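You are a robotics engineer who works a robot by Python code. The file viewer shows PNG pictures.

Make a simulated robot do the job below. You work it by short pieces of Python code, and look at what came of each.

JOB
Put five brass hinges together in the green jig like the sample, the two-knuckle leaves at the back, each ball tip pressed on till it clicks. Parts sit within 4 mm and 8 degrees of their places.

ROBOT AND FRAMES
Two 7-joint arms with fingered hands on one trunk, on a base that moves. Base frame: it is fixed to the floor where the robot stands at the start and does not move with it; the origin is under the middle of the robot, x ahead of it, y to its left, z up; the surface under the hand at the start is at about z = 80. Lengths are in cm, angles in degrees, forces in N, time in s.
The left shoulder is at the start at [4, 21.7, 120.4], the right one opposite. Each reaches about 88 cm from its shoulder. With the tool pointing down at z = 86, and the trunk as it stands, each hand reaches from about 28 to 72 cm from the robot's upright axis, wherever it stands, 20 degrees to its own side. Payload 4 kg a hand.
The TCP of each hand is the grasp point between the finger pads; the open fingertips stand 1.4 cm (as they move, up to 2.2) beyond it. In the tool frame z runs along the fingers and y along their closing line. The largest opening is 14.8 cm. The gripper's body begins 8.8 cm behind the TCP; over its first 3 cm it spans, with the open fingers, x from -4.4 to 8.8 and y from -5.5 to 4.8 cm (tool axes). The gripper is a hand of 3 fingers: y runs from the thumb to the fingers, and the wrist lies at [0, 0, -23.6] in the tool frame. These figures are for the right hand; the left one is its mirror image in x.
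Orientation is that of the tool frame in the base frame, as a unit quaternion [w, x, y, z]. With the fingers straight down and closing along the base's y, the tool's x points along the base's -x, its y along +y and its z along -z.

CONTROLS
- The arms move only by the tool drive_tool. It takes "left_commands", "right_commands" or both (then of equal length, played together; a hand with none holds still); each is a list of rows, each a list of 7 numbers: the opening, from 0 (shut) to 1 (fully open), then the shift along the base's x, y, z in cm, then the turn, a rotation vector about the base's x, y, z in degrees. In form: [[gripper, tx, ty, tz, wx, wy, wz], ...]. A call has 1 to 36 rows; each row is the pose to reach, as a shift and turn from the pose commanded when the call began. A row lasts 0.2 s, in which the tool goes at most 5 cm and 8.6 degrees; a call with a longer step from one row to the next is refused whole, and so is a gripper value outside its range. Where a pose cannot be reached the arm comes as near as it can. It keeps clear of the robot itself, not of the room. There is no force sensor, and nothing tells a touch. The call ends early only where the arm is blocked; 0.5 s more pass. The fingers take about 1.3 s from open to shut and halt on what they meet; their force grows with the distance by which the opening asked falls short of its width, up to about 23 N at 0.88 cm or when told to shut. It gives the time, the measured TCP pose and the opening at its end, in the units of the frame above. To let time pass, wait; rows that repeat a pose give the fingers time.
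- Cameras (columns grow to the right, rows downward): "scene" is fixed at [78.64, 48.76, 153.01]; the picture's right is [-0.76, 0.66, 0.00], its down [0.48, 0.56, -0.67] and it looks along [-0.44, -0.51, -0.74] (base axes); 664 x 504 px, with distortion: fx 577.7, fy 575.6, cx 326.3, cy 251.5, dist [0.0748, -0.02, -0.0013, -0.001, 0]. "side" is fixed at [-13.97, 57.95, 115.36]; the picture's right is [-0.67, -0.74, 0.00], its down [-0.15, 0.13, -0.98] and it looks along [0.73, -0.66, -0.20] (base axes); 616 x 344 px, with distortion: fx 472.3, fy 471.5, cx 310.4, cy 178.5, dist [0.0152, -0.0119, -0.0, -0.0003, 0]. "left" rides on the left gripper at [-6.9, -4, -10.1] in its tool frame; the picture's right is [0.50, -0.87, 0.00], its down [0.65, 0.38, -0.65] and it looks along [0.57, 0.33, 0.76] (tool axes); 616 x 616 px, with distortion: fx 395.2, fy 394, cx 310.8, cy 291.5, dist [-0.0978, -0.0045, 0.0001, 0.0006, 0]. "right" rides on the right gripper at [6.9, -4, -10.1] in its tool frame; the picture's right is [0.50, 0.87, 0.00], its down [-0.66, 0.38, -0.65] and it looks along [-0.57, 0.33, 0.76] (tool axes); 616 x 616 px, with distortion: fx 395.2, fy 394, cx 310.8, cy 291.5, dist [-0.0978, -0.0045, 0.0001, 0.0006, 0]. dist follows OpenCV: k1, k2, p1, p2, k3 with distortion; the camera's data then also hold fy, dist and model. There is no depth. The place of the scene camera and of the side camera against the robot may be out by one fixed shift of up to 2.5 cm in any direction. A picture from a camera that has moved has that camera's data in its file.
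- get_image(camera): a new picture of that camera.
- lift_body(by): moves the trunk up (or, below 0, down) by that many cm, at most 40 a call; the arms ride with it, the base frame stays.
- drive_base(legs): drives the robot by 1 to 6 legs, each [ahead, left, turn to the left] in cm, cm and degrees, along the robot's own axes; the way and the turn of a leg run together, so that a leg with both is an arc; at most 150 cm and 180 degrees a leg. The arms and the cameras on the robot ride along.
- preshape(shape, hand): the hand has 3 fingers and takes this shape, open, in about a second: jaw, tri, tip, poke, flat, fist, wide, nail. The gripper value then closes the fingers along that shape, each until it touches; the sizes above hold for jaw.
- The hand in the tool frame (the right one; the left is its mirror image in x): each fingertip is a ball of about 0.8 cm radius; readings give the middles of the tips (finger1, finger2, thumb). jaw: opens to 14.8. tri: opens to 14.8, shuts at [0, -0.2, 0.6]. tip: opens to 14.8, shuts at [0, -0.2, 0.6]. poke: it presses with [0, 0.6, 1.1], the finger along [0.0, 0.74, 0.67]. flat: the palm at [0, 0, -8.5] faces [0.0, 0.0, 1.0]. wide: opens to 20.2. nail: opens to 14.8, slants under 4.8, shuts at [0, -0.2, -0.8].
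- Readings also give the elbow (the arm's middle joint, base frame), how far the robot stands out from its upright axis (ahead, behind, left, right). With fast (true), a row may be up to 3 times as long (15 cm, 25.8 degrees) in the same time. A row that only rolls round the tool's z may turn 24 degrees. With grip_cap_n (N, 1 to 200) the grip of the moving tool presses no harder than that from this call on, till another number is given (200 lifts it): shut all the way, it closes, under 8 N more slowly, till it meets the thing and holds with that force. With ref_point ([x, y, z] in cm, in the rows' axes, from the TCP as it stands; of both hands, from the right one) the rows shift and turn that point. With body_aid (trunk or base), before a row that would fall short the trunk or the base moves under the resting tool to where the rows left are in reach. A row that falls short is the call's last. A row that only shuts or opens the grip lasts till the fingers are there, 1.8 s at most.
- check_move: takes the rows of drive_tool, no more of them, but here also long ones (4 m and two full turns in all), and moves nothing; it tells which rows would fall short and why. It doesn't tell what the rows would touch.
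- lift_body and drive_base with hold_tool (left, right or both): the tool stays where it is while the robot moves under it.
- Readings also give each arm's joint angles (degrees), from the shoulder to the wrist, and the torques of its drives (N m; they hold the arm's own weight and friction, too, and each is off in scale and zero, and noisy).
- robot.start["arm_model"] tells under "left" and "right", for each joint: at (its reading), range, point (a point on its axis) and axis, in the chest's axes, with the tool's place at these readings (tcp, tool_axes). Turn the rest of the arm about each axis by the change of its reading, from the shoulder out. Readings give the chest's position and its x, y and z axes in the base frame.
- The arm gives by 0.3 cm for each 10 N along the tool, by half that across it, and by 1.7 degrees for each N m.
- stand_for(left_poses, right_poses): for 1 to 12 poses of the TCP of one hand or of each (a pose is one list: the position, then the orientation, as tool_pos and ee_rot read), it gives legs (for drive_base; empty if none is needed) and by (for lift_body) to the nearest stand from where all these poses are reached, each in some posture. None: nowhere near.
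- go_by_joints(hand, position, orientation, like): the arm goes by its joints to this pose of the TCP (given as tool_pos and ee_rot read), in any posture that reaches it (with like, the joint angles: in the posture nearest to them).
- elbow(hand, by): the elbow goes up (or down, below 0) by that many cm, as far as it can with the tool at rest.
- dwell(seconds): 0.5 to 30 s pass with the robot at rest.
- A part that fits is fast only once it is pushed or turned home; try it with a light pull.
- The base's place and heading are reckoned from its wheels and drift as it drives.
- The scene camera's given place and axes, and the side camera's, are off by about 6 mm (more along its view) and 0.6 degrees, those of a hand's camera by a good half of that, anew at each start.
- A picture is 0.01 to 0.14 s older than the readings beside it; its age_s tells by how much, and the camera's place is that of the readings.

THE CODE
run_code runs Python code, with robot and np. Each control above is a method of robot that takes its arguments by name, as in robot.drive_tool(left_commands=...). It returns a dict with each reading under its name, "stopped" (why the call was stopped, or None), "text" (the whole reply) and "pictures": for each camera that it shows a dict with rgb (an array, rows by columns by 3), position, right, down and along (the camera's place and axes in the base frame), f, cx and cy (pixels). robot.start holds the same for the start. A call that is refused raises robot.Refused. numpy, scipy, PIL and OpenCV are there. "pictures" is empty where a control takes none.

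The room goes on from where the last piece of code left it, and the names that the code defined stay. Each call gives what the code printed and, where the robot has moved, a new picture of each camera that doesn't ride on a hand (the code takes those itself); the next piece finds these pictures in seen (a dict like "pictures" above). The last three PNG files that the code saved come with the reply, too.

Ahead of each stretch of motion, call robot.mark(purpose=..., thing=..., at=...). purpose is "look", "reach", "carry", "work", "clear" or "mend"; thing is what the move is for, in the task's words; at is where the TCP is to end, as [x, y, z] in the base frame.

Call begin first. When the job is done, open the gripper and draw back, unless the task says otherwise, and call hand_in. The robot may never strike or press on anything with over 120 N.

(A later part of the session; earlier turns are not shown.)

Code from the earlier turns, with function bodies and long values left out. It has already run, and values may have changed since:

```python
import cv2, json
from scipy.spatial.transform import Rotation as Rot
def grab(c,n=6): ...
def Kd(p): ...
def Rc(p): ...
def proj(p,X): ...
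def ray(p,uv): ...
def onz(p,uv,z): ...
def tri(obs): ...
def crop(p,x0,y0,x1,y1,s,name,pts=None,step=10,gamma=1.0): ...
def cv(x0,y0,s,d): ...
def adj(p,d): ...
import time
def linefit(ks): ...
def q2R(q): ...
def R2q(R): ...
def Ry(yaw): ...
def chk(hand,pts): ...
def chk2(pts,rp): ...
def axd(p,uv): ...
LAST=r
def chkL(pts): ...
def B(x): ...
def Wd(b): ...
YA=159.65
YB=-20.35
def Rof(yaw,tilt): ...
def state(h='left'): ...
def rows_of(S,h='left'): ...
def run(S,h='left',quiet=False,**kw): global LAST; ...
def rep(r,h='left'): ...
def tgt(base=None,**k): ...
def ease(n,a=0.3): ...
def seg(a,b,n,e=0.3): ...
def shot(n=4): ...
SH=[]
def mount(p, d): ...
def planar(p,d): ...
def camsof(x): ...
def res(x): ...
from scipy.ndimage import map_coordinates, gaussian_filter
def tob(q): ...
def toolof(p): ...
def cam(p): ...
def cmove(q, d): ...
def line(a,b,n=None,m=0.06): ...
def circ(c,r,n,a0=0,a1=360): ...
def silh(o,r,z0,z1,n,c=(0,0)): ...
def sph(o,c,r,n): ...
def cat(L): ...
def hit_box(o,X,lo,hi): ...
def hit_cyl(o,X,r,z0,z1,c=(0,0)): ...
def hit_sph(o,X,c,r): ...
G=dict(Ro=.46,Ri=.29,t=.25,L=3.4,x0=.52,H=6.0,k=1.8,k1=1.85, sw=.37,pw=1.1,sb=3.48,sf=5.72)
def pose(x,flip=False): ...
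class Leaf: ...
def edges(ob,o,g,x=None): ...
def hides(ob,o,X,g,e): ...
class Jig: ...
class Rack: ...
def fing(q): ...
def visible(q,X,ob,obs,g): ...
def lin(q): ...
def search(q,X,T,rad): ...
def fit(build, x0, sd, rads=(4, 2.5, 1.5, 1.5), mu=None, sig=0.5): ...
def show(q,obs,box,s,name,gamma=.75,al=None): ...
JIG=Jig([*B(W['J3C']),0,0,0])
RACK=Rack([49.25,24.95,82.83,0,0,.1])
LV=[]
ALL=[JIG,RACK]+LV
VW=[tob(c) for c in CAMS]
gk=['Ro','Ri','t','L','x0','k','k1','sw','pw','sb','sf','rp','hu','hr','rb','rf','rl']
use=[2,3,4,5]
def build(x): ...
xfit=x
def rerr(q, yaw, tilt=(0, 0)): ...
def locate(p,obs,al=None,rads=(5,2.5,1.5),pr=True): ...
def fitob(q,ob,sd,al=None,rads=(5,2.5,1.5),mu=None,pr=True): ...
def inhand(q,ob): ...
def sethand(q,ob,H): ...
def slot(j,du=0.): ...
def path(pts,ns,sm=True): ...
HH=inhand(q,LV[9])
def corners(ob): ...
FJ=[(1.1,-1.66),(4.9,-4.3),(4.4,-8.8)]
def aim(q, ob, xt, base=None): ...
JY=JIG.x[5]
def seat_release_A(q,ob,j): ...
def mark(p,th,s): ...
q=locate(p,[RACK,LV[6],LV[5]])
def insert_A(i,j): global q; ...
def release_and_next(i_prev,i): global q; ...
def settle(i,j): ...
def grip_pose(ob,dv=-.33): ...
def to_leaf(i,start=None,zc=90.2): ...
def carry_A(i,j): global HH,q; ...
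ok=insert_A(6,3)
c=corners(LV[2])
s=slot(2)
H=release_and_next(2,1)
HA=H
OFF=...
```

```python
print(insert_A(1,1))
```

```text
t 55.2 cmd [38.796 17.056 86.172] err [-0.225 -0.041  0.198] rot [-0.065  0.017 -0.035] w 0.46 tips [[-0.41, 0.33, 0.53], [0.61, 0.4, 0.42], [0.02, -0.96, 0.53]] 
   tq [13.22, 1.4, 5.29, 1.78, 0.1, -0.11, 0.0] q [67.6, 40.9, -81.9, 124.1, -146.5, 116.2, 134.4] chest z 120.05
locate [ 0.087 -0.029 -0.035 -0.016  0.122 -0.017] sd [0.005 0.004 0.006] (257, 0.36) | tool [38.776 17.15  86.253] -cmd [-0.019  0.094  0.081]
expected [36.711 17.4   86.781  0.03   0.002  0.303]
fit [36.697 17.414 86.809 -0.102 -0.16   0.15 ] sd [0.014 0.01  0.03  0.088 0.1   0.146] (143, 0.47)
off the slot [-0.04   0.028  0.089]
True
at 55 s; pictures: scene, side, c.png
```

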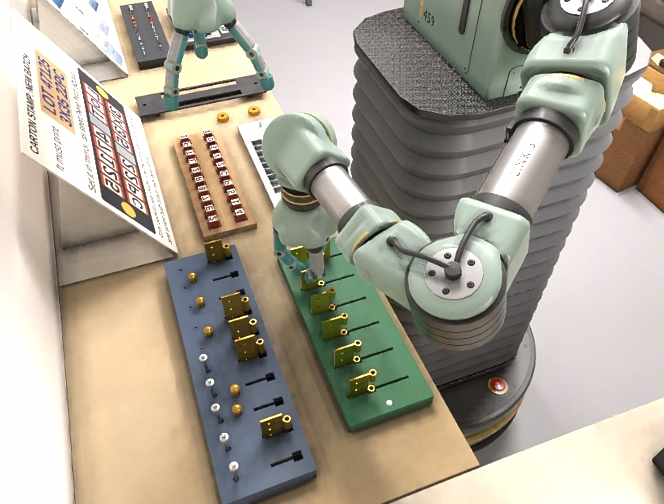

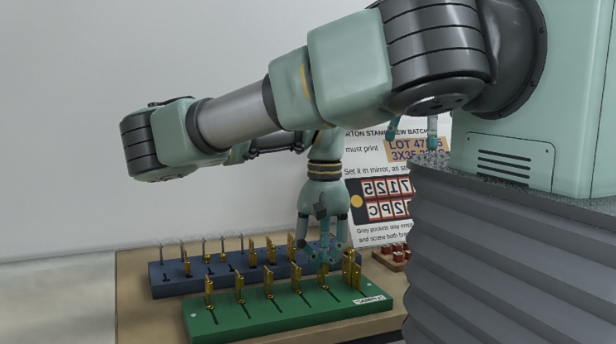

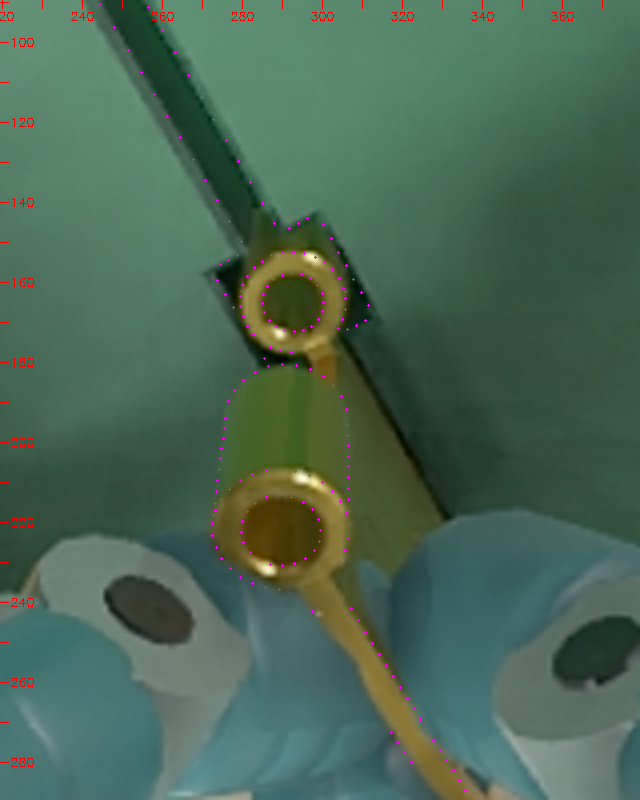

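```python
def grip_B(ob):
    vs=(RACK.x[1]+4*LV.index(ob)-18)
    return np.r_[np.array([ob.x[0]+2.28,vs-.33,87.28])-OFF,YA+.4,0,0,0]
def down_B(i,over):
    g=grip_B(LV[i]); lean=LV[i].x[1]-(g[1]+OFF[1]+.33); pre=tgt(g,w=2.0,dv=lean*.85)
    return g,pre,[tgt(pre,w=1.2,dv=-lean*.45),g,g,g]
def check_grip_B(i):
    global q,HB
    p=shot(); q=locate(p,[RACK]); ob=LV[i]; ob.x=np.array([ob.x[0],q['T'][1]+.34,87.62,0,0,0])
    fitob(q,ob,[.2,.2,.03,3,1,3],rads=(7,4,2.5,1.5)); HB=inhand(q,ob); print(HB[0],HB[1].as_euler('xyz',degrees=True))
    show(q,ALL,(200,90,420,330),4,'b.png')
OFF=np.array([.0,.0,.0])
T=state(); H=inhand(q,LV[1]); rel=tgt(T,dv=-(0.35+H[0][1]),du=.2,w=2.0)
g,pre,close=down_B(0,None)
up=tgt(rel,z=89.9); over=tgt(pre,z=90.2); mid=tgt((up+over)/2,z=91.4,dv=1.2,du=1.0)
S=[(rel+up)/2]+path([(rel+up)/2,up,mid,tgt(over,dz=.3),tgt(over,dz=-1),pre],[1,3,3,1,3])+close
print(robot.check_move(left_commands=rows_of(S))['text'])
mark("clear","two-knuckle leaf",up); run([tgt(T,w=1.7),rel],quiet=True); settle(1,1)
mark("reach","one-knuckle leaf",g); run(S); check_grip_B(0)
```

```text
every row is in reach
left fingertips at the last pose, as now bent (base frame): [[50.1, -11.9, 86.9], [51.0, -12.3, 87.0], [50.9, -10.9, 86.9]]
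t 61.5 cmd [51.631  6.58  87.28 ] err [-0.122  0.11   0.22 ] rot [0.    0.    0.027] w 0.41 tips [[-0.58, 0.28, 0.62], [0.58, 0.2, 0.6], [-0.05, -1.26, 0.53]] 
   tq [17.61, 0.36, 6.07, 1.56, 0.32, 0.1, -0.05] q [74.2, 19.3, -82.0, 89.4, -142.2, 112.8, 121.6] chest z 120.11
locate [-0.024 -0.01   0.054 -0.05   0.128 -0.06 ] sd [0.007 0.009 0.013] (83, 0.39) | tool [51.665  6.635 87.326] -cmd [0.034 0.055 0.046]
fit [49.371  7.178 87.635 -2.953 -0.399 -4.981] sd [0.016 0.012 0.027 0.209 0.2   0.345] (91, 0.39)
[-2.291 -0.56  -0.297] [176.983   0.801   5.358]
at 62 s; pictures: scene, side, b.png
```

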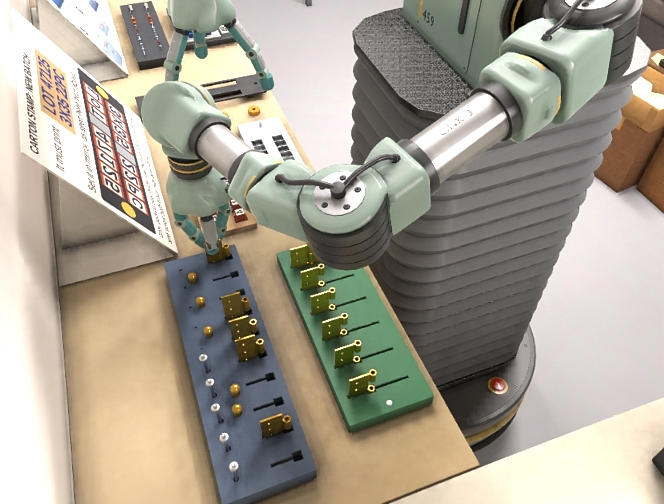

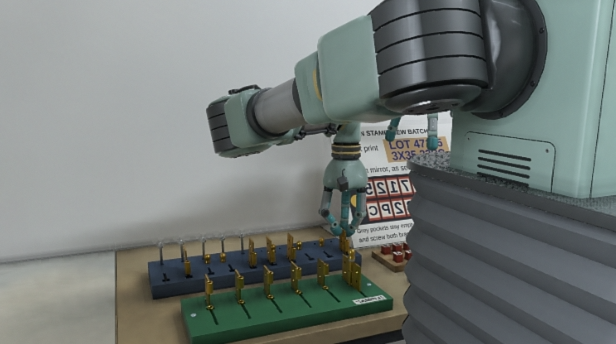

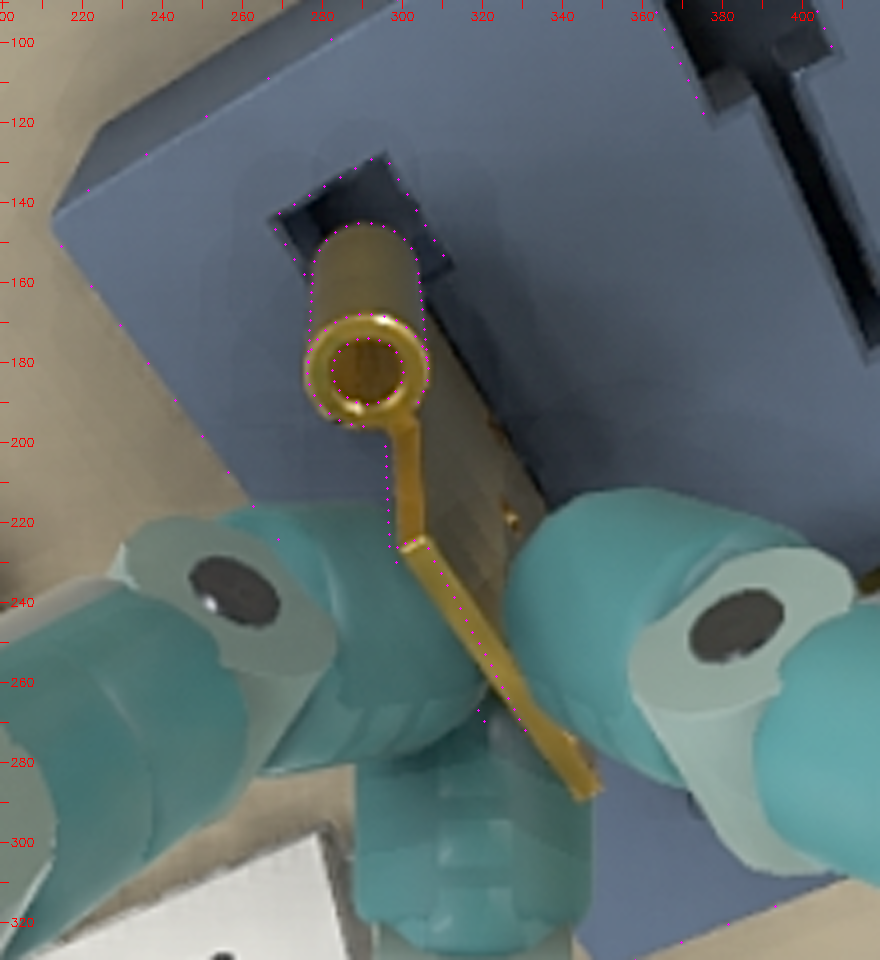

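```python
def fing(q,small=False):
    out=[]
    for tp in q['tips']:
        r=np.hypot(*tp[:2]); d=np.r_[tp[:2]/r,0]
        ch=np.array([[r,tp[2],.92],[r+FJ[0][0],FJ[0][1],1.1],[FJ[1][0]+.4*(r-1.96),FJ[1][1],1.35],[FJ[2][0],FJ[2][1],1.35]])
        if small: ch[0,2]=.55; ch[1,2]=.9
        for a,b in zip(ch[:-1],ch[1:]):
            for f in np.linspace(0,1,8):
                c=a+(b-a)*f; out.append((q['T']+q['RT'].apply(d*c[0]+[0,0,c[1]]),c[2]))
    return out
def visible(q,X,ob,obs,g):
    o=q['position']; m=np.ones(len(X),bool); uv=proj(q,X); c=(X-o)@Rc(q).T; hh,ww=q['rgb'].shape[:2]
    m&=(c[:,2]>1)&(np.hypot(c[:,0],c[:,1])<1.3*c[:,2])&(uv[:,0]>5)&(uv[:,0]<ww-6)&(uv[:,1]>5)&(uv[:,1]<hh-6)
    for b in obs: m&=~hides(b,o,X,g,-.02 if b is ob else .05)
    if 'tips' in q and 'T' in q:
        near=(np.linalg.norm(X-q['T'],axis=1)<2.0)
        for (c,r),(c2,r2) in zip(fing(q),fing(q,True)): m&=~np.where(near,hit_sph(o,X,c2,r2),hit_sph(o,X,c,r))
        m&=uv[:,1]<545
    return m
def leaf_local(s,o,g):
    h=g['t']/2; L=g['L']; H=g['H']; x0=g['x0']; E=[]; sg=np.sign(o[1])
    for y in(-h,h):
        E+=[line([x0+.05,y,0],[L,y,0],24),line([L,y,-H],[L,y,0],30),line([x0+.05,y,-H],[L,y,-H],24)]
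        if s.n==1: E+=[line([x0,y,-g['k1']+.1],[x0,y,0],12),line([x0,y,-H],[x0,y,-H+g['k1']-.1],10)]
        else: E+=[line([x0,y,-H+g['k']+.1],[x0,y,-g['k']-.1],10)]
    E+=[line([L,-h,0],[L,h,0],4),line([L,-h,-H],[L,h,-H],3)]
    if s.n==1: E.append(line([x0,-h,0],[x0,h,0],4))
    for z0,z1 in s.kn(g):
        a=np.degrees(np.arctan2(o[1],o[0]))
        E+=[circ([0,0,z1],g['Ro'],26,25,335),circ([0,0,z1],g['Ri'],20),circ([0,0,z0],g['Ro'],12,a-80,a+80)]+silh(o,g['Ro'],z0,z1,10)
    return cat(E)
Leaf.local=leaf_local
def multifit(q,ob,sd,starts,mu=None,al=None,rads=(3,2,1.5)):
    al=al or ALL; best=None; x0=ob.x.copy(); mu=x0 if mu is None else mu
    for d in starts:
        x,e,st=fit(lambda x:[(q,ob,x,G,al)],x0+d,sd,rads=rads,mu=mu)
        ob.x=x; X,T=edges(ob,q['position'],G); m=visible(q,X,ob,al,G); ee,n,w=search(q,X[m],T[m],1.5); dd=((proj(q,X[m])-ee)*n).sum(1); sc=(w*np.exp(-dd**2/.5)).sum()-.5*(((x-mu)/sd)**2).sum()
        if best is None or sc>best[0]: best=(sc,x,e,st)
    ob.x=best[1]; print('fit',best[1],'sd',best[2],best[3],round(best[0],1)); return best[1]
def leanstarts(): return [np.array([0,dv,0,-np.degrees(dv/4.5)*k,0,0]) for dv in(-.2,0,.2) for k in((1,0) if dv else (0,))]
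p=shot(); q=locate(p,[RACK]); ob=LV[0]; ob.x=np.array([49.35,7.2,87.62,-2.5,0,0])
multifit(q,ob,[.2,.2,.03,3,1,2],leanstarts()); HB=inhand(q,ob); print(HB[0],HB[1].as_euler('xyz',degrees=True))
show(q,ALL,(240,120,380,320),6,'b.png')
```

```text
locate [-0.023 -0.009  0.053 -0.055  0.127 -0.061] sd [0.007 0.009 0.013] (82, 0.43) | tool [51.665  6.636 87.325] -cmd [0.035 0.056 0.045]
fit [49.368  7.162 87.642 -2.685 -0.267  1.324] sd [0.013 0.009 0.022 0.134 0.17  0.155] (160, 0.41) 114.9
[-2.295 -0.543 -0.305] [177.203   0.498  -0.941]
at 62 s; pictures: b.png
```

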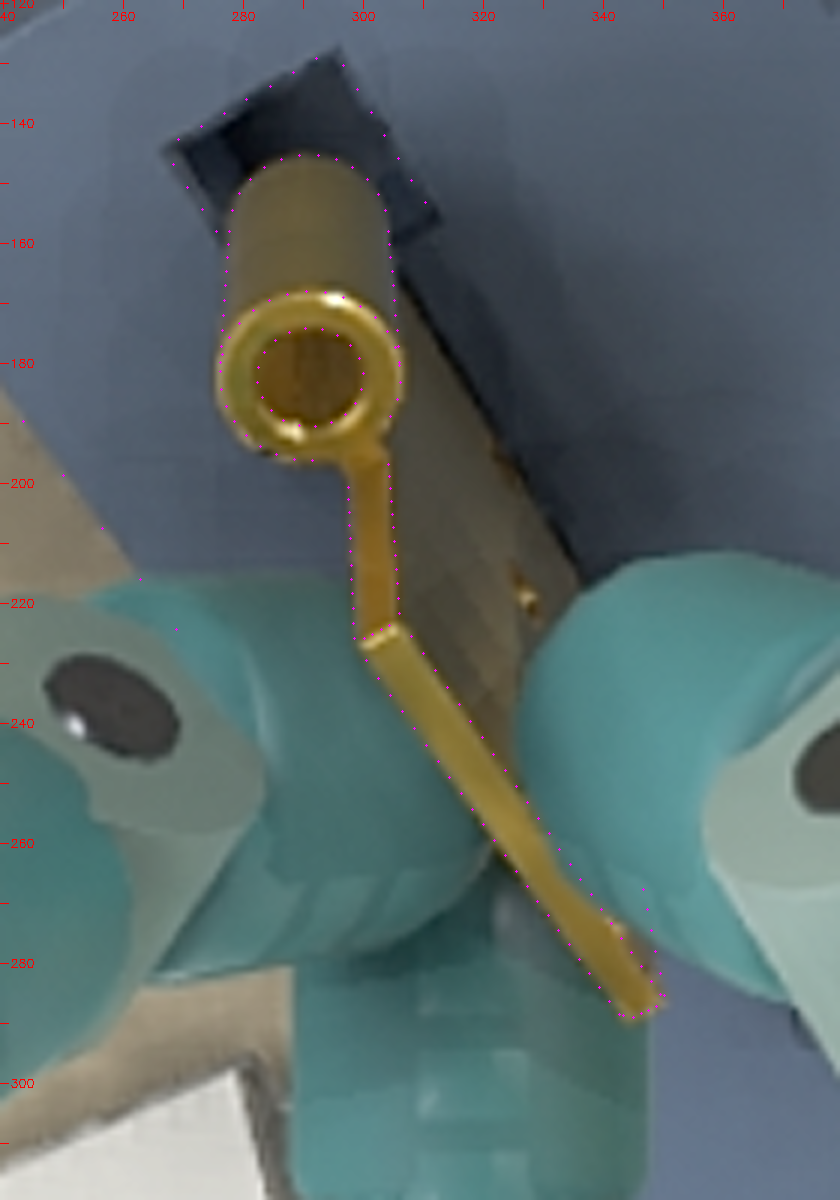

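```python
G.update(jb=4.72,jf=-7.7,jl=13.95,jr=-18.9,jz=.06)
_jl=Jig.local
def jig_local(s,o,g):
    z=g['jz']
    return cat([_jl(s,o,g),line([g['jb'],g['jr'],z],[g['jb'],g['jl'],z],60,.4),line([g['jf'],g['jr'],z],[g['jf'],g['jl'],z],60,.4),line([g['jf'],g['jl'],z],[g['jb'],g['jl'],z],30,.4)])
Jig.local=jig_local
qs=[SH[3]['q_'],SH[5]['q_']]+[cmove(VW[j],xfit[len(gk)+6*n:][:6]) for n,j in enumerate(use[:3])]
x,e,st=fit(lambda x:[(c,JIG,JIG.x,{**G,**dict(zip(['jb','jf','jl','jz'],x))},[JIG]) for c in qs],[G[k] for k in['jb','jf','jl','jz']],[.2,.2,.2,.05],rads=(2.5,1.5)); print(x,e,st); G.update(zip(['jb','jf','jl','jz'],x))
SAMPLE=[Leaf(2,[36.755,12.386,86.75,0,0,JY]),Leaf(1,[36.755,12.386,86.75,0,0,JY],True)]; ALL+=SAMPLE
def prof(N,i0,i1,a=.3):
    f=np.zeros(N); f[i0:i1]=ease(i1-i0,a); f[i1:]=1; return f
def swing(a,T,zc,N=28,up=(0,8),hor=(6,23),dn=(20,28),yw=(3,28)):
    S=a+(T-a)*prof(N,*hor)[:,None]
    S[:,2]=a[2]+(zc-a[2])*prof(N,*up,.4)+(T[2]-zc)*prof(N,*dn,.4)
    S[:,3]=a[3]+(T[3]-a[3])*prof(N,*yw,.14); return list(S)
OFFB=np.array([.05,.05,.03])
def carry_B(i,j,zc,HBexp=None):
    global q,HH
    ob=LV[i]; s=slot(j,-1.6); H=HB
    T=np.r_[np.array([s[0]+H[0][0],s[1]+.4*0+H[0][1]*-1,82.24+1.1+6+H[0][2]])-OFFB,YB+.55,0,0,0]
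    S=swing(state(),T,zc); c=robot.check_move(left_commands=rows_of(S))['text']; print(c.split('\n')[0])
    if not c.startswith('every'): return
    mark("carry","one-knuckle leaf",tgt(T,z=86.4)); run(S); ob.flip=True
    p=shot(); q=cam(p); sethand(q,ob,H); q=locate(p,[JIG],rads=(8,5,2.5,1.5)); sethand(q,ob,H); print('expected',ob.x)
    multifit(q,ob,[.2,.25,.04,3,2,2],leanstarts()+[np.array([0,0,0,-ob.x[3],0,0]),np.array([0,-.15,0,-ob.x[3],0,0]),np.array([0,.15,0,-ob.x[3],0,0])]); HH=inhand(q,ob); print('in hand',HH[0],HH[1].as_euler('xyz',degrees=True)); print(corners(ob),s)
    show(q,ALL,(220,40,400,310),5,'a.png'); show(q,ALL,(0,0,616,616),2,'b.png')
carry_B(0,1,96.0)
```

```text
[ 4.787 -7.773 13.989  0.072] [0.004 0.005 0.003 0.008] (2522, 0.28)
every row is in reach
t 68.5 cmd [32.791 17.873 89.005] err [ 0.019 -0.168  0.035] rot [-0.021  0.113 -0.123] w 0.58 tips [[-0.58, 0.03, 0.52], [0.45, 0.08, 0.54], [0.02, -1.09, 0.4]] 
   tq [13.25, -0.59, 5.26, 1.45, 0.22, -0.01, 0.02] q [92.1, 43.0, -110.5, 138.4, -130.5, 91.1, -20.2] chest z 120.13
locate [ 0.048 -0.105  0.075 -0.342  0.12  -0.45 ] sd [0.015 0.006 0.016] (140, 0.52) | tool [32.762 17.914 89.048] -cmd [-0.029  0.041  0.043]
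expected [35.06  17.376 89.344  2.485  0.82   0.998]
fit [35.072 17.472 89.364 -0.5    2.44  -0.004] sd [0.019 0.011 0.033 0.132 0.302 0.161] (113, 0.53) 68.0
in hand [-2.307 -0.447 -0.325] [-179.81     2.145    0.081]
[[34.816 17.42  83.37 ]
 [31.413 17.421 83.515]] [35.137 17.38  82.241]
at 69 s; pictures: scene, side, a.png, b.png
```

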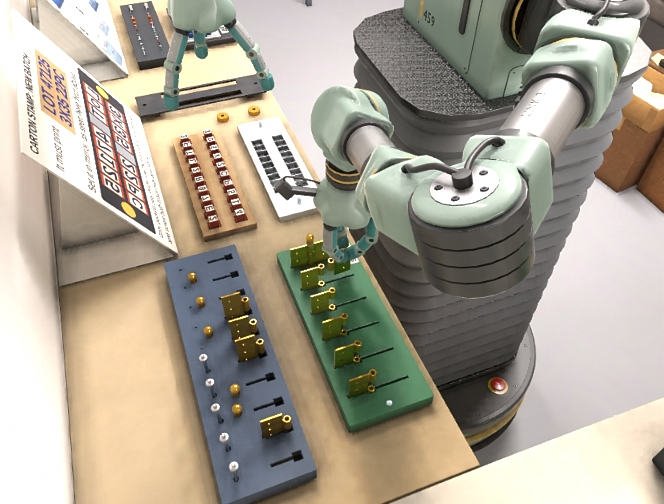

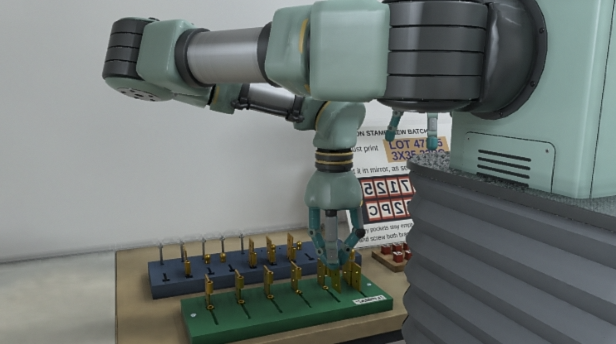

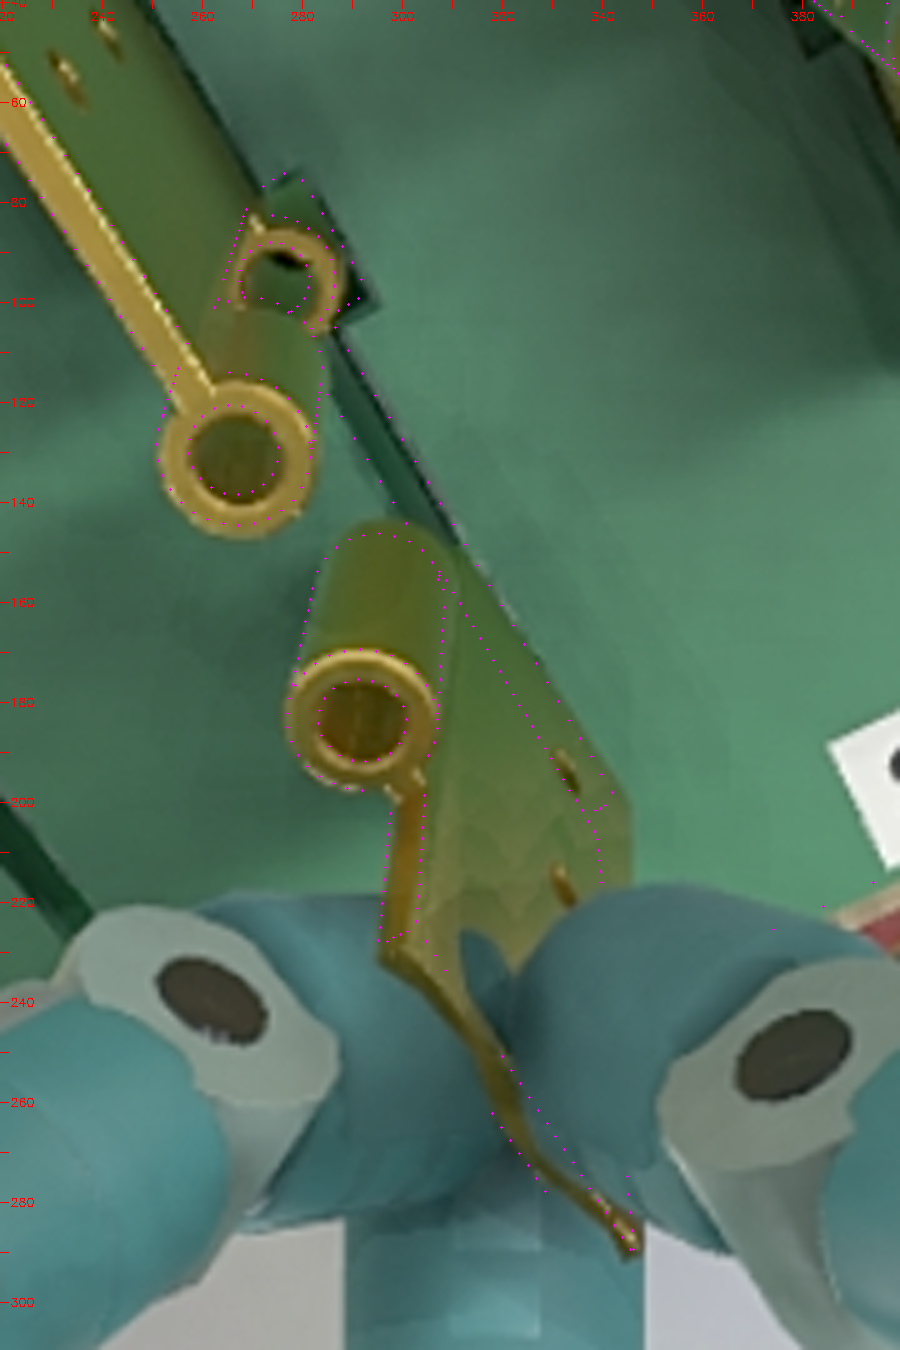

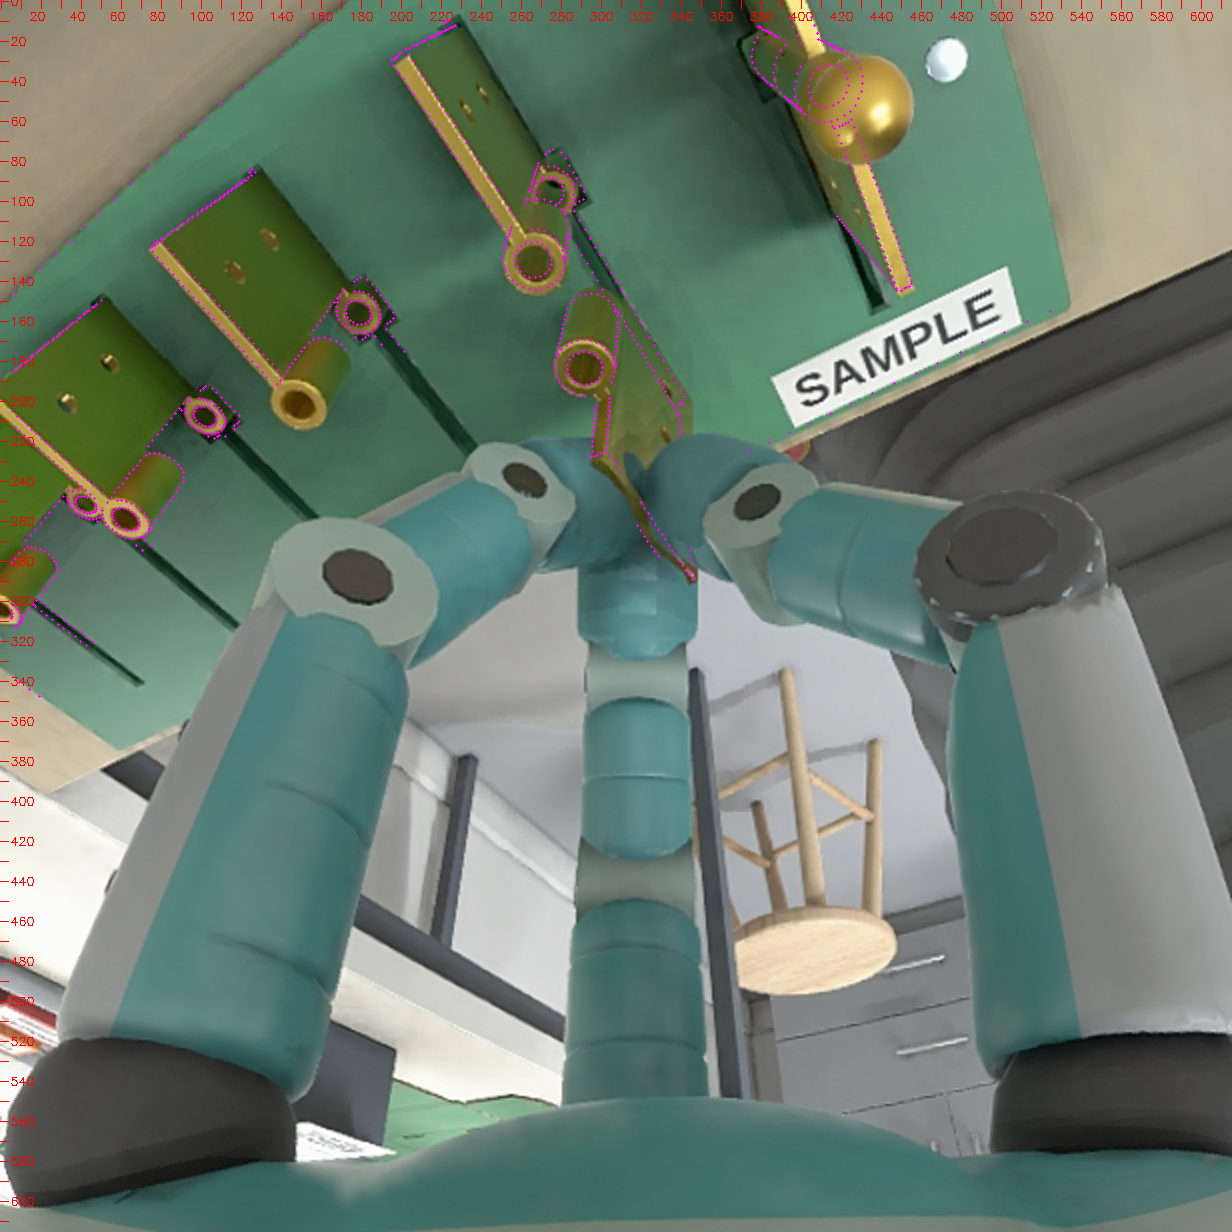

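```python
FD=np.array([[-.85,.528,0],[.85,.528,0],[0,-1,0]])
def fing(q,small=False):
    key='fing%d'%small; out=[]
    tp_=np.array(q['tips']); tp_=tp_[[0,1,2]] if tp_[0,0]<tp_[1,0] else tp_[[1,0,2]]
    for tp,d in zip(tp_,FD):
        r=tp@d; lat=tp*[1,1,0]-r*d
        ch=[(tp,.55 if small else .92),(d*(r+1.15)+.7*lat+[0,0,-1.66],.9 if small else 1.1),(d*(4.9+.45*(r-1.96))+.3*lat+[0,0,-4.3],1.35),(d*4.4+[0,0,-8.8],1.35)]
        for (a,ra),(b,rb) in zip(ch[:-1],ch[1:]):
            for f in np.linspace(0,1,8): out.append((a+(b-a)*f,ra+(rb-ra)*f))
    C=q['T']+q['RT'].apply(np.array([o[0] for o in out])); return list(zip(C,[o[1] for o in out]))
def gmap(q):
    if 'gm' not in q:
        im=lin(q); gx=np.stack([cv2.Sobel(c,cv2.CV_64F,1,0,ksize=3)/8 for c in im]); gy=np.stack([cv2.Sobel(c,cv2.CV_64F,0,1,ksize=3)/8 for c in im])
        q['gm']=np.stack([(gx*gx).sum(0),(gx*gy).sum(0),(gy*gy).sum(0)])
    return q['gm']
def globalfit(q,ob,sd,al=None,mu=None,n=400,it=8,seed=0,post=None):
    al=al or ALL; gm=gmap(q); sd=np.array(sd,float); mu=ob.x.copy() if mu is None else np.array(mu,float); rng=np.random.default_rng(seed)
    t,R=pose(ob.x,ob.flip); X,T=edges(ob,q['position'],G); m=visible(q,X,ob,al,G); Xl=R.inv().apply(X[m]-t); a=proj(q,X[m]); tt=proj(q,X[m]+.01*T[m])-a; tt/=np.linalg.norm(tt,axis=1)[:,None]; nx,ny=-tt[:,1],tt[:,0]
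    def score(xs):
        Rs=(Rot.from_rotvec(np.radians(xs[:,3:6]))*Rot.from_euler('z',180 if ob.flip else 0,degrees=True)).as_matrix()
        P=np.einsum('kij,nj->kni',Rs,Xl)+xs[:,None,:3]; uv=proj(q,P.reshape(-1,3))
        s=[map_coordinates(gm[i],[uv[:,1],uv[:,0]],order=1).reshape(len(xs),-1) for i in range(3)]
        gn=np.sqrt(np.maximum(s[0]*nx*nx+2*s[1]*nx*ny+s[2]*ny*ny,0)); gt=np.sqrt(np.maximum(s[0]*ny*ny-2*s[1]*nx*ny+s[2]*nx*nx,0))
        return np.tanh(np.maximum(gn-gt,0)/.05).sum(1)-.5*(((xs-mu)/sd)**2).sum(1)
    xs=mu+sd*rng.normal(size=(n*15,6)); sc=score(xs); step=.35
    for k in range(it*2):
        top=np.argsort(-sc)[:max(8,150//(k+1))]; xs=xs[top]; sc=sc[top]
        new=xs[rng.integers(len(xs),size=n*3)]+sd*step*rng.normal(size=(n*3,6))*rng.random((n*3,1)); xs=np.r_[xs,new]; sc=np.r_[sc,score(new)]; step*=.87
    b=xs[sc.argmax()]; x,e,st=fit(lambda x:[(q,ob,x,G,al)],b,sd,rads=(1.5,1.25),mu=mu); ob.x=x
    print('fit',x,'sd',e,st,'score %.0f of %d'%(sc.max(),m.sum())); return x
p=SH[-1]; ob=LV[0]; q=locate(p,[JIG]+SAMPLE[:0],rads=(5,2.5,1.5)); sethand(q,ob,HB); ob.x[3]*=.5; ob.x[1]+=.05
t0=time.time(); globalfit(q,ob,[.12,.15,.04,2,1,1.5]); print(time.time()-t0); HH=inhand(q,ob); print('in hand',HH[0],HH[1].as_euler('xyz',degrees=True)); print(corners(ob),slot(1,-1.6))
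for i in (1,2,6): globalfit(q,LV[i],[.08,.08,.03,1,.3,.7])
show(q,ALL,(220,40,400,310),5,'a.png'); show(q,ALL,(0,0,616,400),2.4,'b.png')
```

```text
locate [ 0.031 -0.138 -0.068  0.035  0.052  0.074] sd [0.014 0.006 0.013] (184, 0.38) | tool [32.744 17.882 88.905] -cmd [-0.047  0.009 -0.1  ]
fit [35.01  17.546 89.223 -2.985  0.729  3.977] sd [0.013 0.009 0.026 0.077 0.157 0.117] (168, 0.51) score 116 of 194
3.6723551750183105
in hand [-2.261 -0.359 -0.327] [-176.963    0.611   -3.353]
[[34.945 17.231 83.231]
 [31.547 16.996 83.281]] [35.137 17.38  82.241]
fit [36.623 17.399 86.635  0.4    0.086  0.635] sd [0.004 0.006 0.018 0.104 0.097 0.102] (177, 0.36) score 151 of 192
fit [36.679 22.402 86.677  0.34   0.104  0.674] sd [0.004 0.011 0.015 0.096 0.074 0.134] (216, 0.28) score 183 of 232
fit [36.682 27.354 86.705  0.676  0.193  0.807] sd [0.006 0.02  0.018 0.132 0.095 0.218] (201, 0.29) score 168 of 206
at 69 s; pictures: a.png, b.png
```

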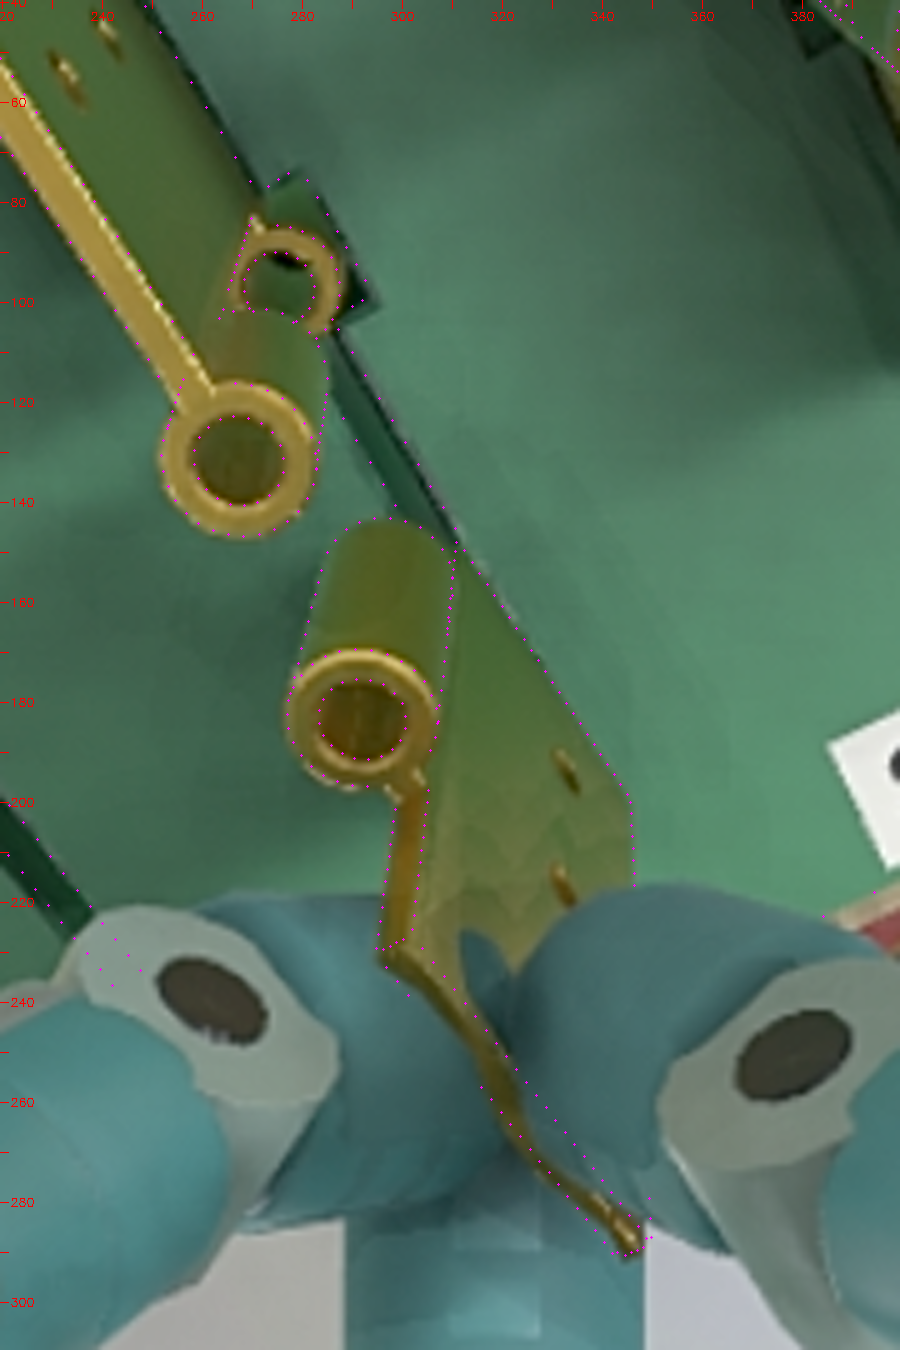

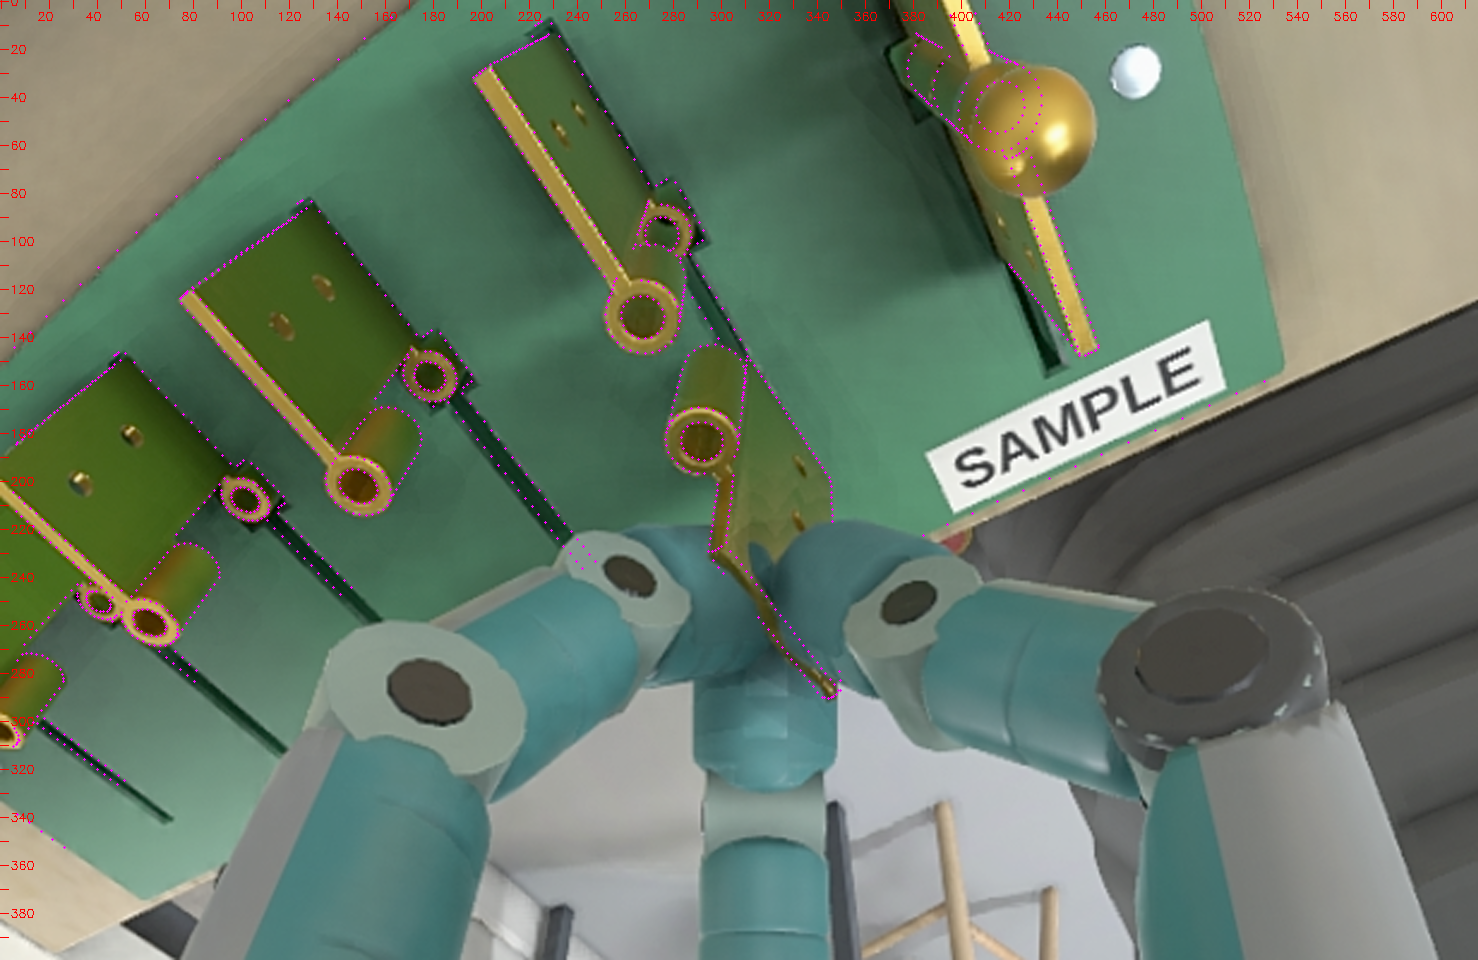

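```python
AJ={1:LV[1],2:LV[2],3:LV[6],4:LV[7],5:LV[9]}; BJ={}
def locate2(p,rads=(3,2,1.5),q0=None,fixed=(),free=None):
    # camera against the jig and the leaves that stand in it
    q=cam(p); lin(q)
    if free is None: free=[o for o in list(AJ.values())+list(BJ.values()) if visible(q,edges(o,q['position'],G)[0],o,ALL,G).sum()>90]
    js=[int(round((o.x[1]-JIG.x[1])/5))+3 for o in free]
    mu=np.r_[np.zeros(6),np.concatenate([[*slot(j)[:2],86.76,0,0,JY] for j in js]) if free else []]
    x0=np.r_[np.zeros(6) if q0 is None else q0,np.concatenate([[*o.x[:2],86.76,*o.x[3:]] for o in free]) if free else []]
    sd=np.r_[[.06]*3+[.1]*3,[.08,.08,.008,1,.1,.7]*len(free)]
    def b(x):
        c=cmove(q,x[:6]); return [(c,o,o.x,G,ALL) for o in [JIG,*fixed]]+[(c,o,x[6+6*n:12+6*n],G,ALL) for n,o in enumerate(free)]
    x,e,st=fit(b,x0,sd,rads=rads,mu=mu)
    for n,o in enumerate(free): o.x=x[6+6*n:12+6*n].copy()
    q2=cmove(q,x[:6]); p['q_']=q2; p['d_']=x[:6]
    print('locate',x[:6],st,'| tool',q2['T'],'-cmd',q2['T']-p['cmd'][:3]); 
    for j,o in zip(js,free): print('   leaf',o.n,'slot',j,o.x-np.r_[slot(j)[:2],0,0,0,JY])
    return q2
def delta(q,p):
    c=cam(p); return np.r_[q['T']-c['T'],np.degrees((q['RT']*c['RT'].inv()).as_rotvec())]
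q=locate2(p,q0=delta(q,p)); sethand(q,ob,HH)
def lower_B(i,j):
    global q,HH
    ob=LV[i]; s=slot(j,-1.55); T=aim(q,ob,[s[0],s[1],86.72,0,0,JY]); print(T,state()); a=state()
    mark("carry","one-knuckle leaf",T)
    h=a[2]-T[2]
    run([(a+tgt(T,dz=h-.2))/2,tgt(T,dz=2.1),tgt(T,dz=1.75),tgt(T,dz=1.4),tgt(T,dz=1.0),tgt(T,dz=.5),tgt(T,dz=.15),T])
    p=shot(); q=cam(p); sethand(q,ob,HH); q=locate(p,[JIG],pr=False); q=locate2(p,q0=delta(q,p)); sethand(q,ob,HH); print('expected',ob.x)
    globalfit(q,ob,[.1,.1,.05,1,.7,1]); HH=inhand(q,ob); print('in hand',HH[0],HH[1].as_euler('xyz',degrees=True),'off the slot',ob.x[:3]-np.r_[s[:2],86.76])
    show(q,ALL,(220,60,400,310),5,'c.png')
lower_B(0,1)
```

```text
locate [ 0.03  -0.143 -0.011 -0.111 -0.101  0.183] (813, 0.34) | tool [32.744 17.877 88.962] -cmd [-0.047  0.004 -0.043]
   leaf 2 slot 1 [-0.098 -0.003 86.752  0.338  0.026  0.564]
   leaf 2 slot 2 [-0.04  -0.    86.754  0.235 -0.024  0.579]
   leaf 2 slot 3 [-0.029 -0.045 86.758  0.562  0.031  0.683]
[ 32.999  17.877  86.438 -23.669   3.116  -0.678   0.   ] [ 32.791  17.873  89.005 -19.8     0.      0.      0.   ]
t 70.6 cmd [32.999 17.877 86.438] err [-0.063  0.035  0.122] rot [ 0.081  0.233 -0.113] w 0.58 tips [[-0.58, 0.03, 0.52], [0.45, 0.08, 0.54], [0.02, -1.09, 0.4]] 
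   tq [12.72, 0.52, 4.56, 1.24, 0.08, -0.14, -0.02] q [90.2, 39.5, -114.2, 136.6, -135.4, 91.7, -21.4] chest z 120.13
locate [-0.015 -0.04   0.026 -0.156  0.038  0.199] (695, 0.41) | tool [33.026 17.921 86.425] -cmd [ 0.026  0.044 -0.013]
   leaf 2 slot 1 [-0.031  0.008 86.746  0.283 -0.055  0.732]
   leaf 2 slot 2 [ 0.031  0.005 86.751  0.38  -0.096  0.309]
   leaf 2 slot 3 [ 0.054 -0.062 86.755  0.811  0.06   0.69 ]
expected [35.261 17.419 86.745  0.001  0.117  0.185]
fit [35.288 17.412 86.851 -0.308  0.162 -0.089] sd [0.013 0.011 0.021 0.164 0.184 0.189] (140, 0.57) score 98 of 158
in hand [-2.289 -0.359 -0.433] [-176.651    0.641   -3.075] off the slot [0.101 0.032 0.091]
at 71 s; pictures: scene, side, c.png
```

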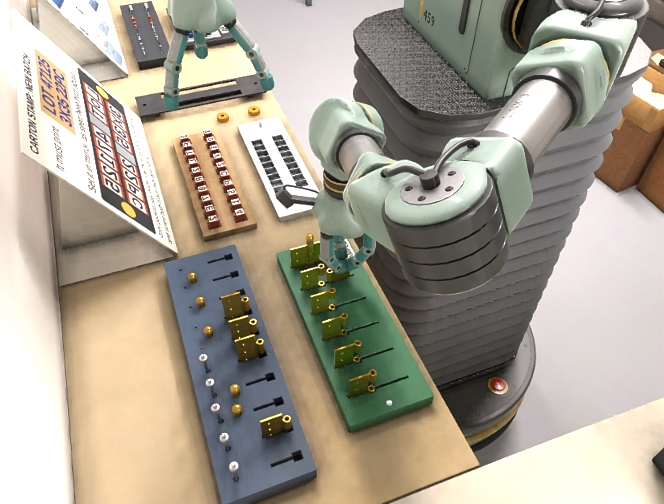

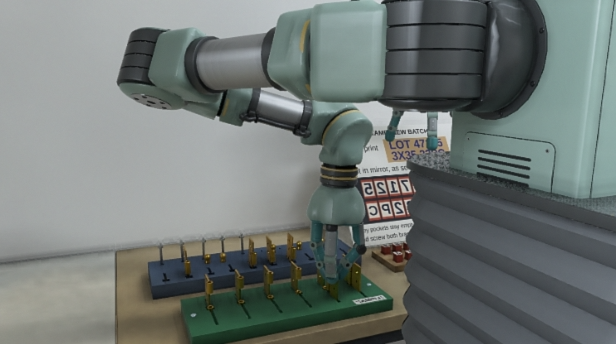

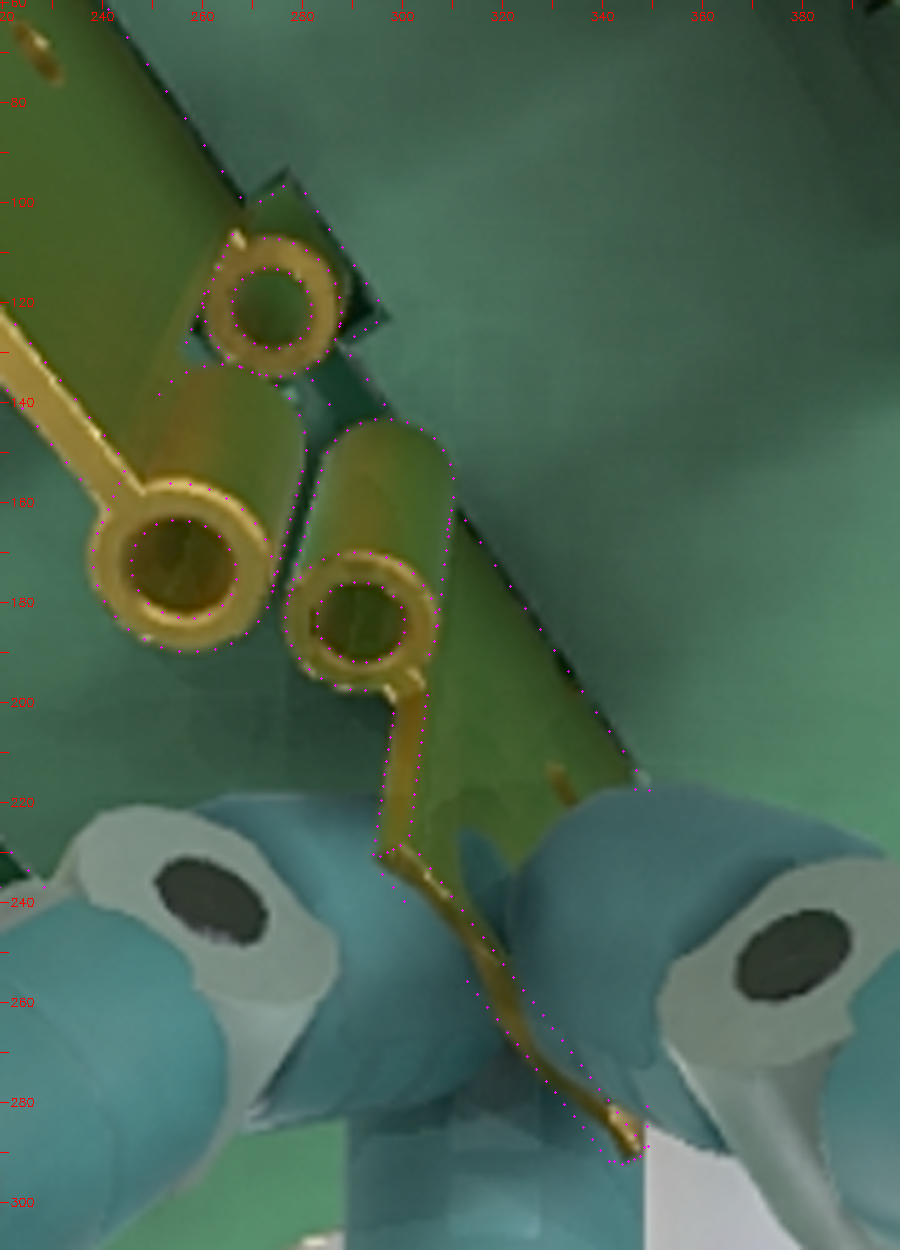

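```python
def slide_B(i,j,dz=-.14):
    global q
    ob=LV[i]; A=AJ[j]; s=slot(j); a=state(); du=max(A.x[0],s[0]-.02)+.03-ob.x[0]; dv=s[1]-ob.x[1]
    T=tgt(du=du,dv=dv*.7,dz=dz); mark("work","one-knuckle leaf",T)
    run([tgt(T,du=-du+.1),tgt(T,du=-du*.7),tgt(T,du=-du*.42),tgt(T,du=-du*.17),T])
    p=shot(); q=cam(p); sethand(q,ob,HH); q=locate(p,[JIG],pr=False); q=locate2(p,q0=delta(q,p)); sethand(q,ob,HH); print('expected',ob.x)
    globalfit(q,ob,[.1,.1,.05,1,.7,1]); H=inhand(q,ob); print('in hand',H[0],H[1].as_euler('xyz',degrees=True),'B - A',ob.x-A.x)
    show(q,ALL,(220,100,400,310),5,'a.png'); crop(q,240,130,340,250,8,'b.png',gamma=.7)
slide_B(0,1)
```

```text
t 72.0 cmd [34.458 17.859 86.298] err [-0.18   0.06   0.252] rot [-0.032  0.213 -0.002] w 0.56 tips [[-0.57, 0.24, 0.51], [0.45, 0.08, 0.54], [0.02, -1.09, 0.4]] 
   tq [13.59, -0.6, 5.03, 0.7, 0.12, -0.18, -0.06] q [90.4, 39.1, -114.6, 133.4, -134.0, 90.0, -23.5] chest z 120.43
locate [ 0.039 -0.01  -0.015 -0.153  0.055  0.003] (432, 0.39) | tool [34.365 17.937 86.287] -cmd [-0.093  0.078 -0.011]
   leaf 2 slot 1 [-0.024  0.023 86.757  0.024  0.086  0.548]
   leaf 2 slot 2 [ 0.026  0.025 86.757  0.315  0.01  -0.089]
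expected [36.627 17.422 86.711 -0.375  0.252 -0.25 ]
fit [36.611 17.434 86.705 -1.192 -0.079  0.743] sd [0.018 0.015 0.028 0.202 0.203 0.241] (75, 0.47) score 40 of 87
in hand [-2.273 -0.349 -0.427] [-175.841    0.37    -4.085] B - A [-0.102  0.024 -0.052 -1.216 -0.165 -0.019]
at 72 s; pictures: scene, side, a.png, b.png
```

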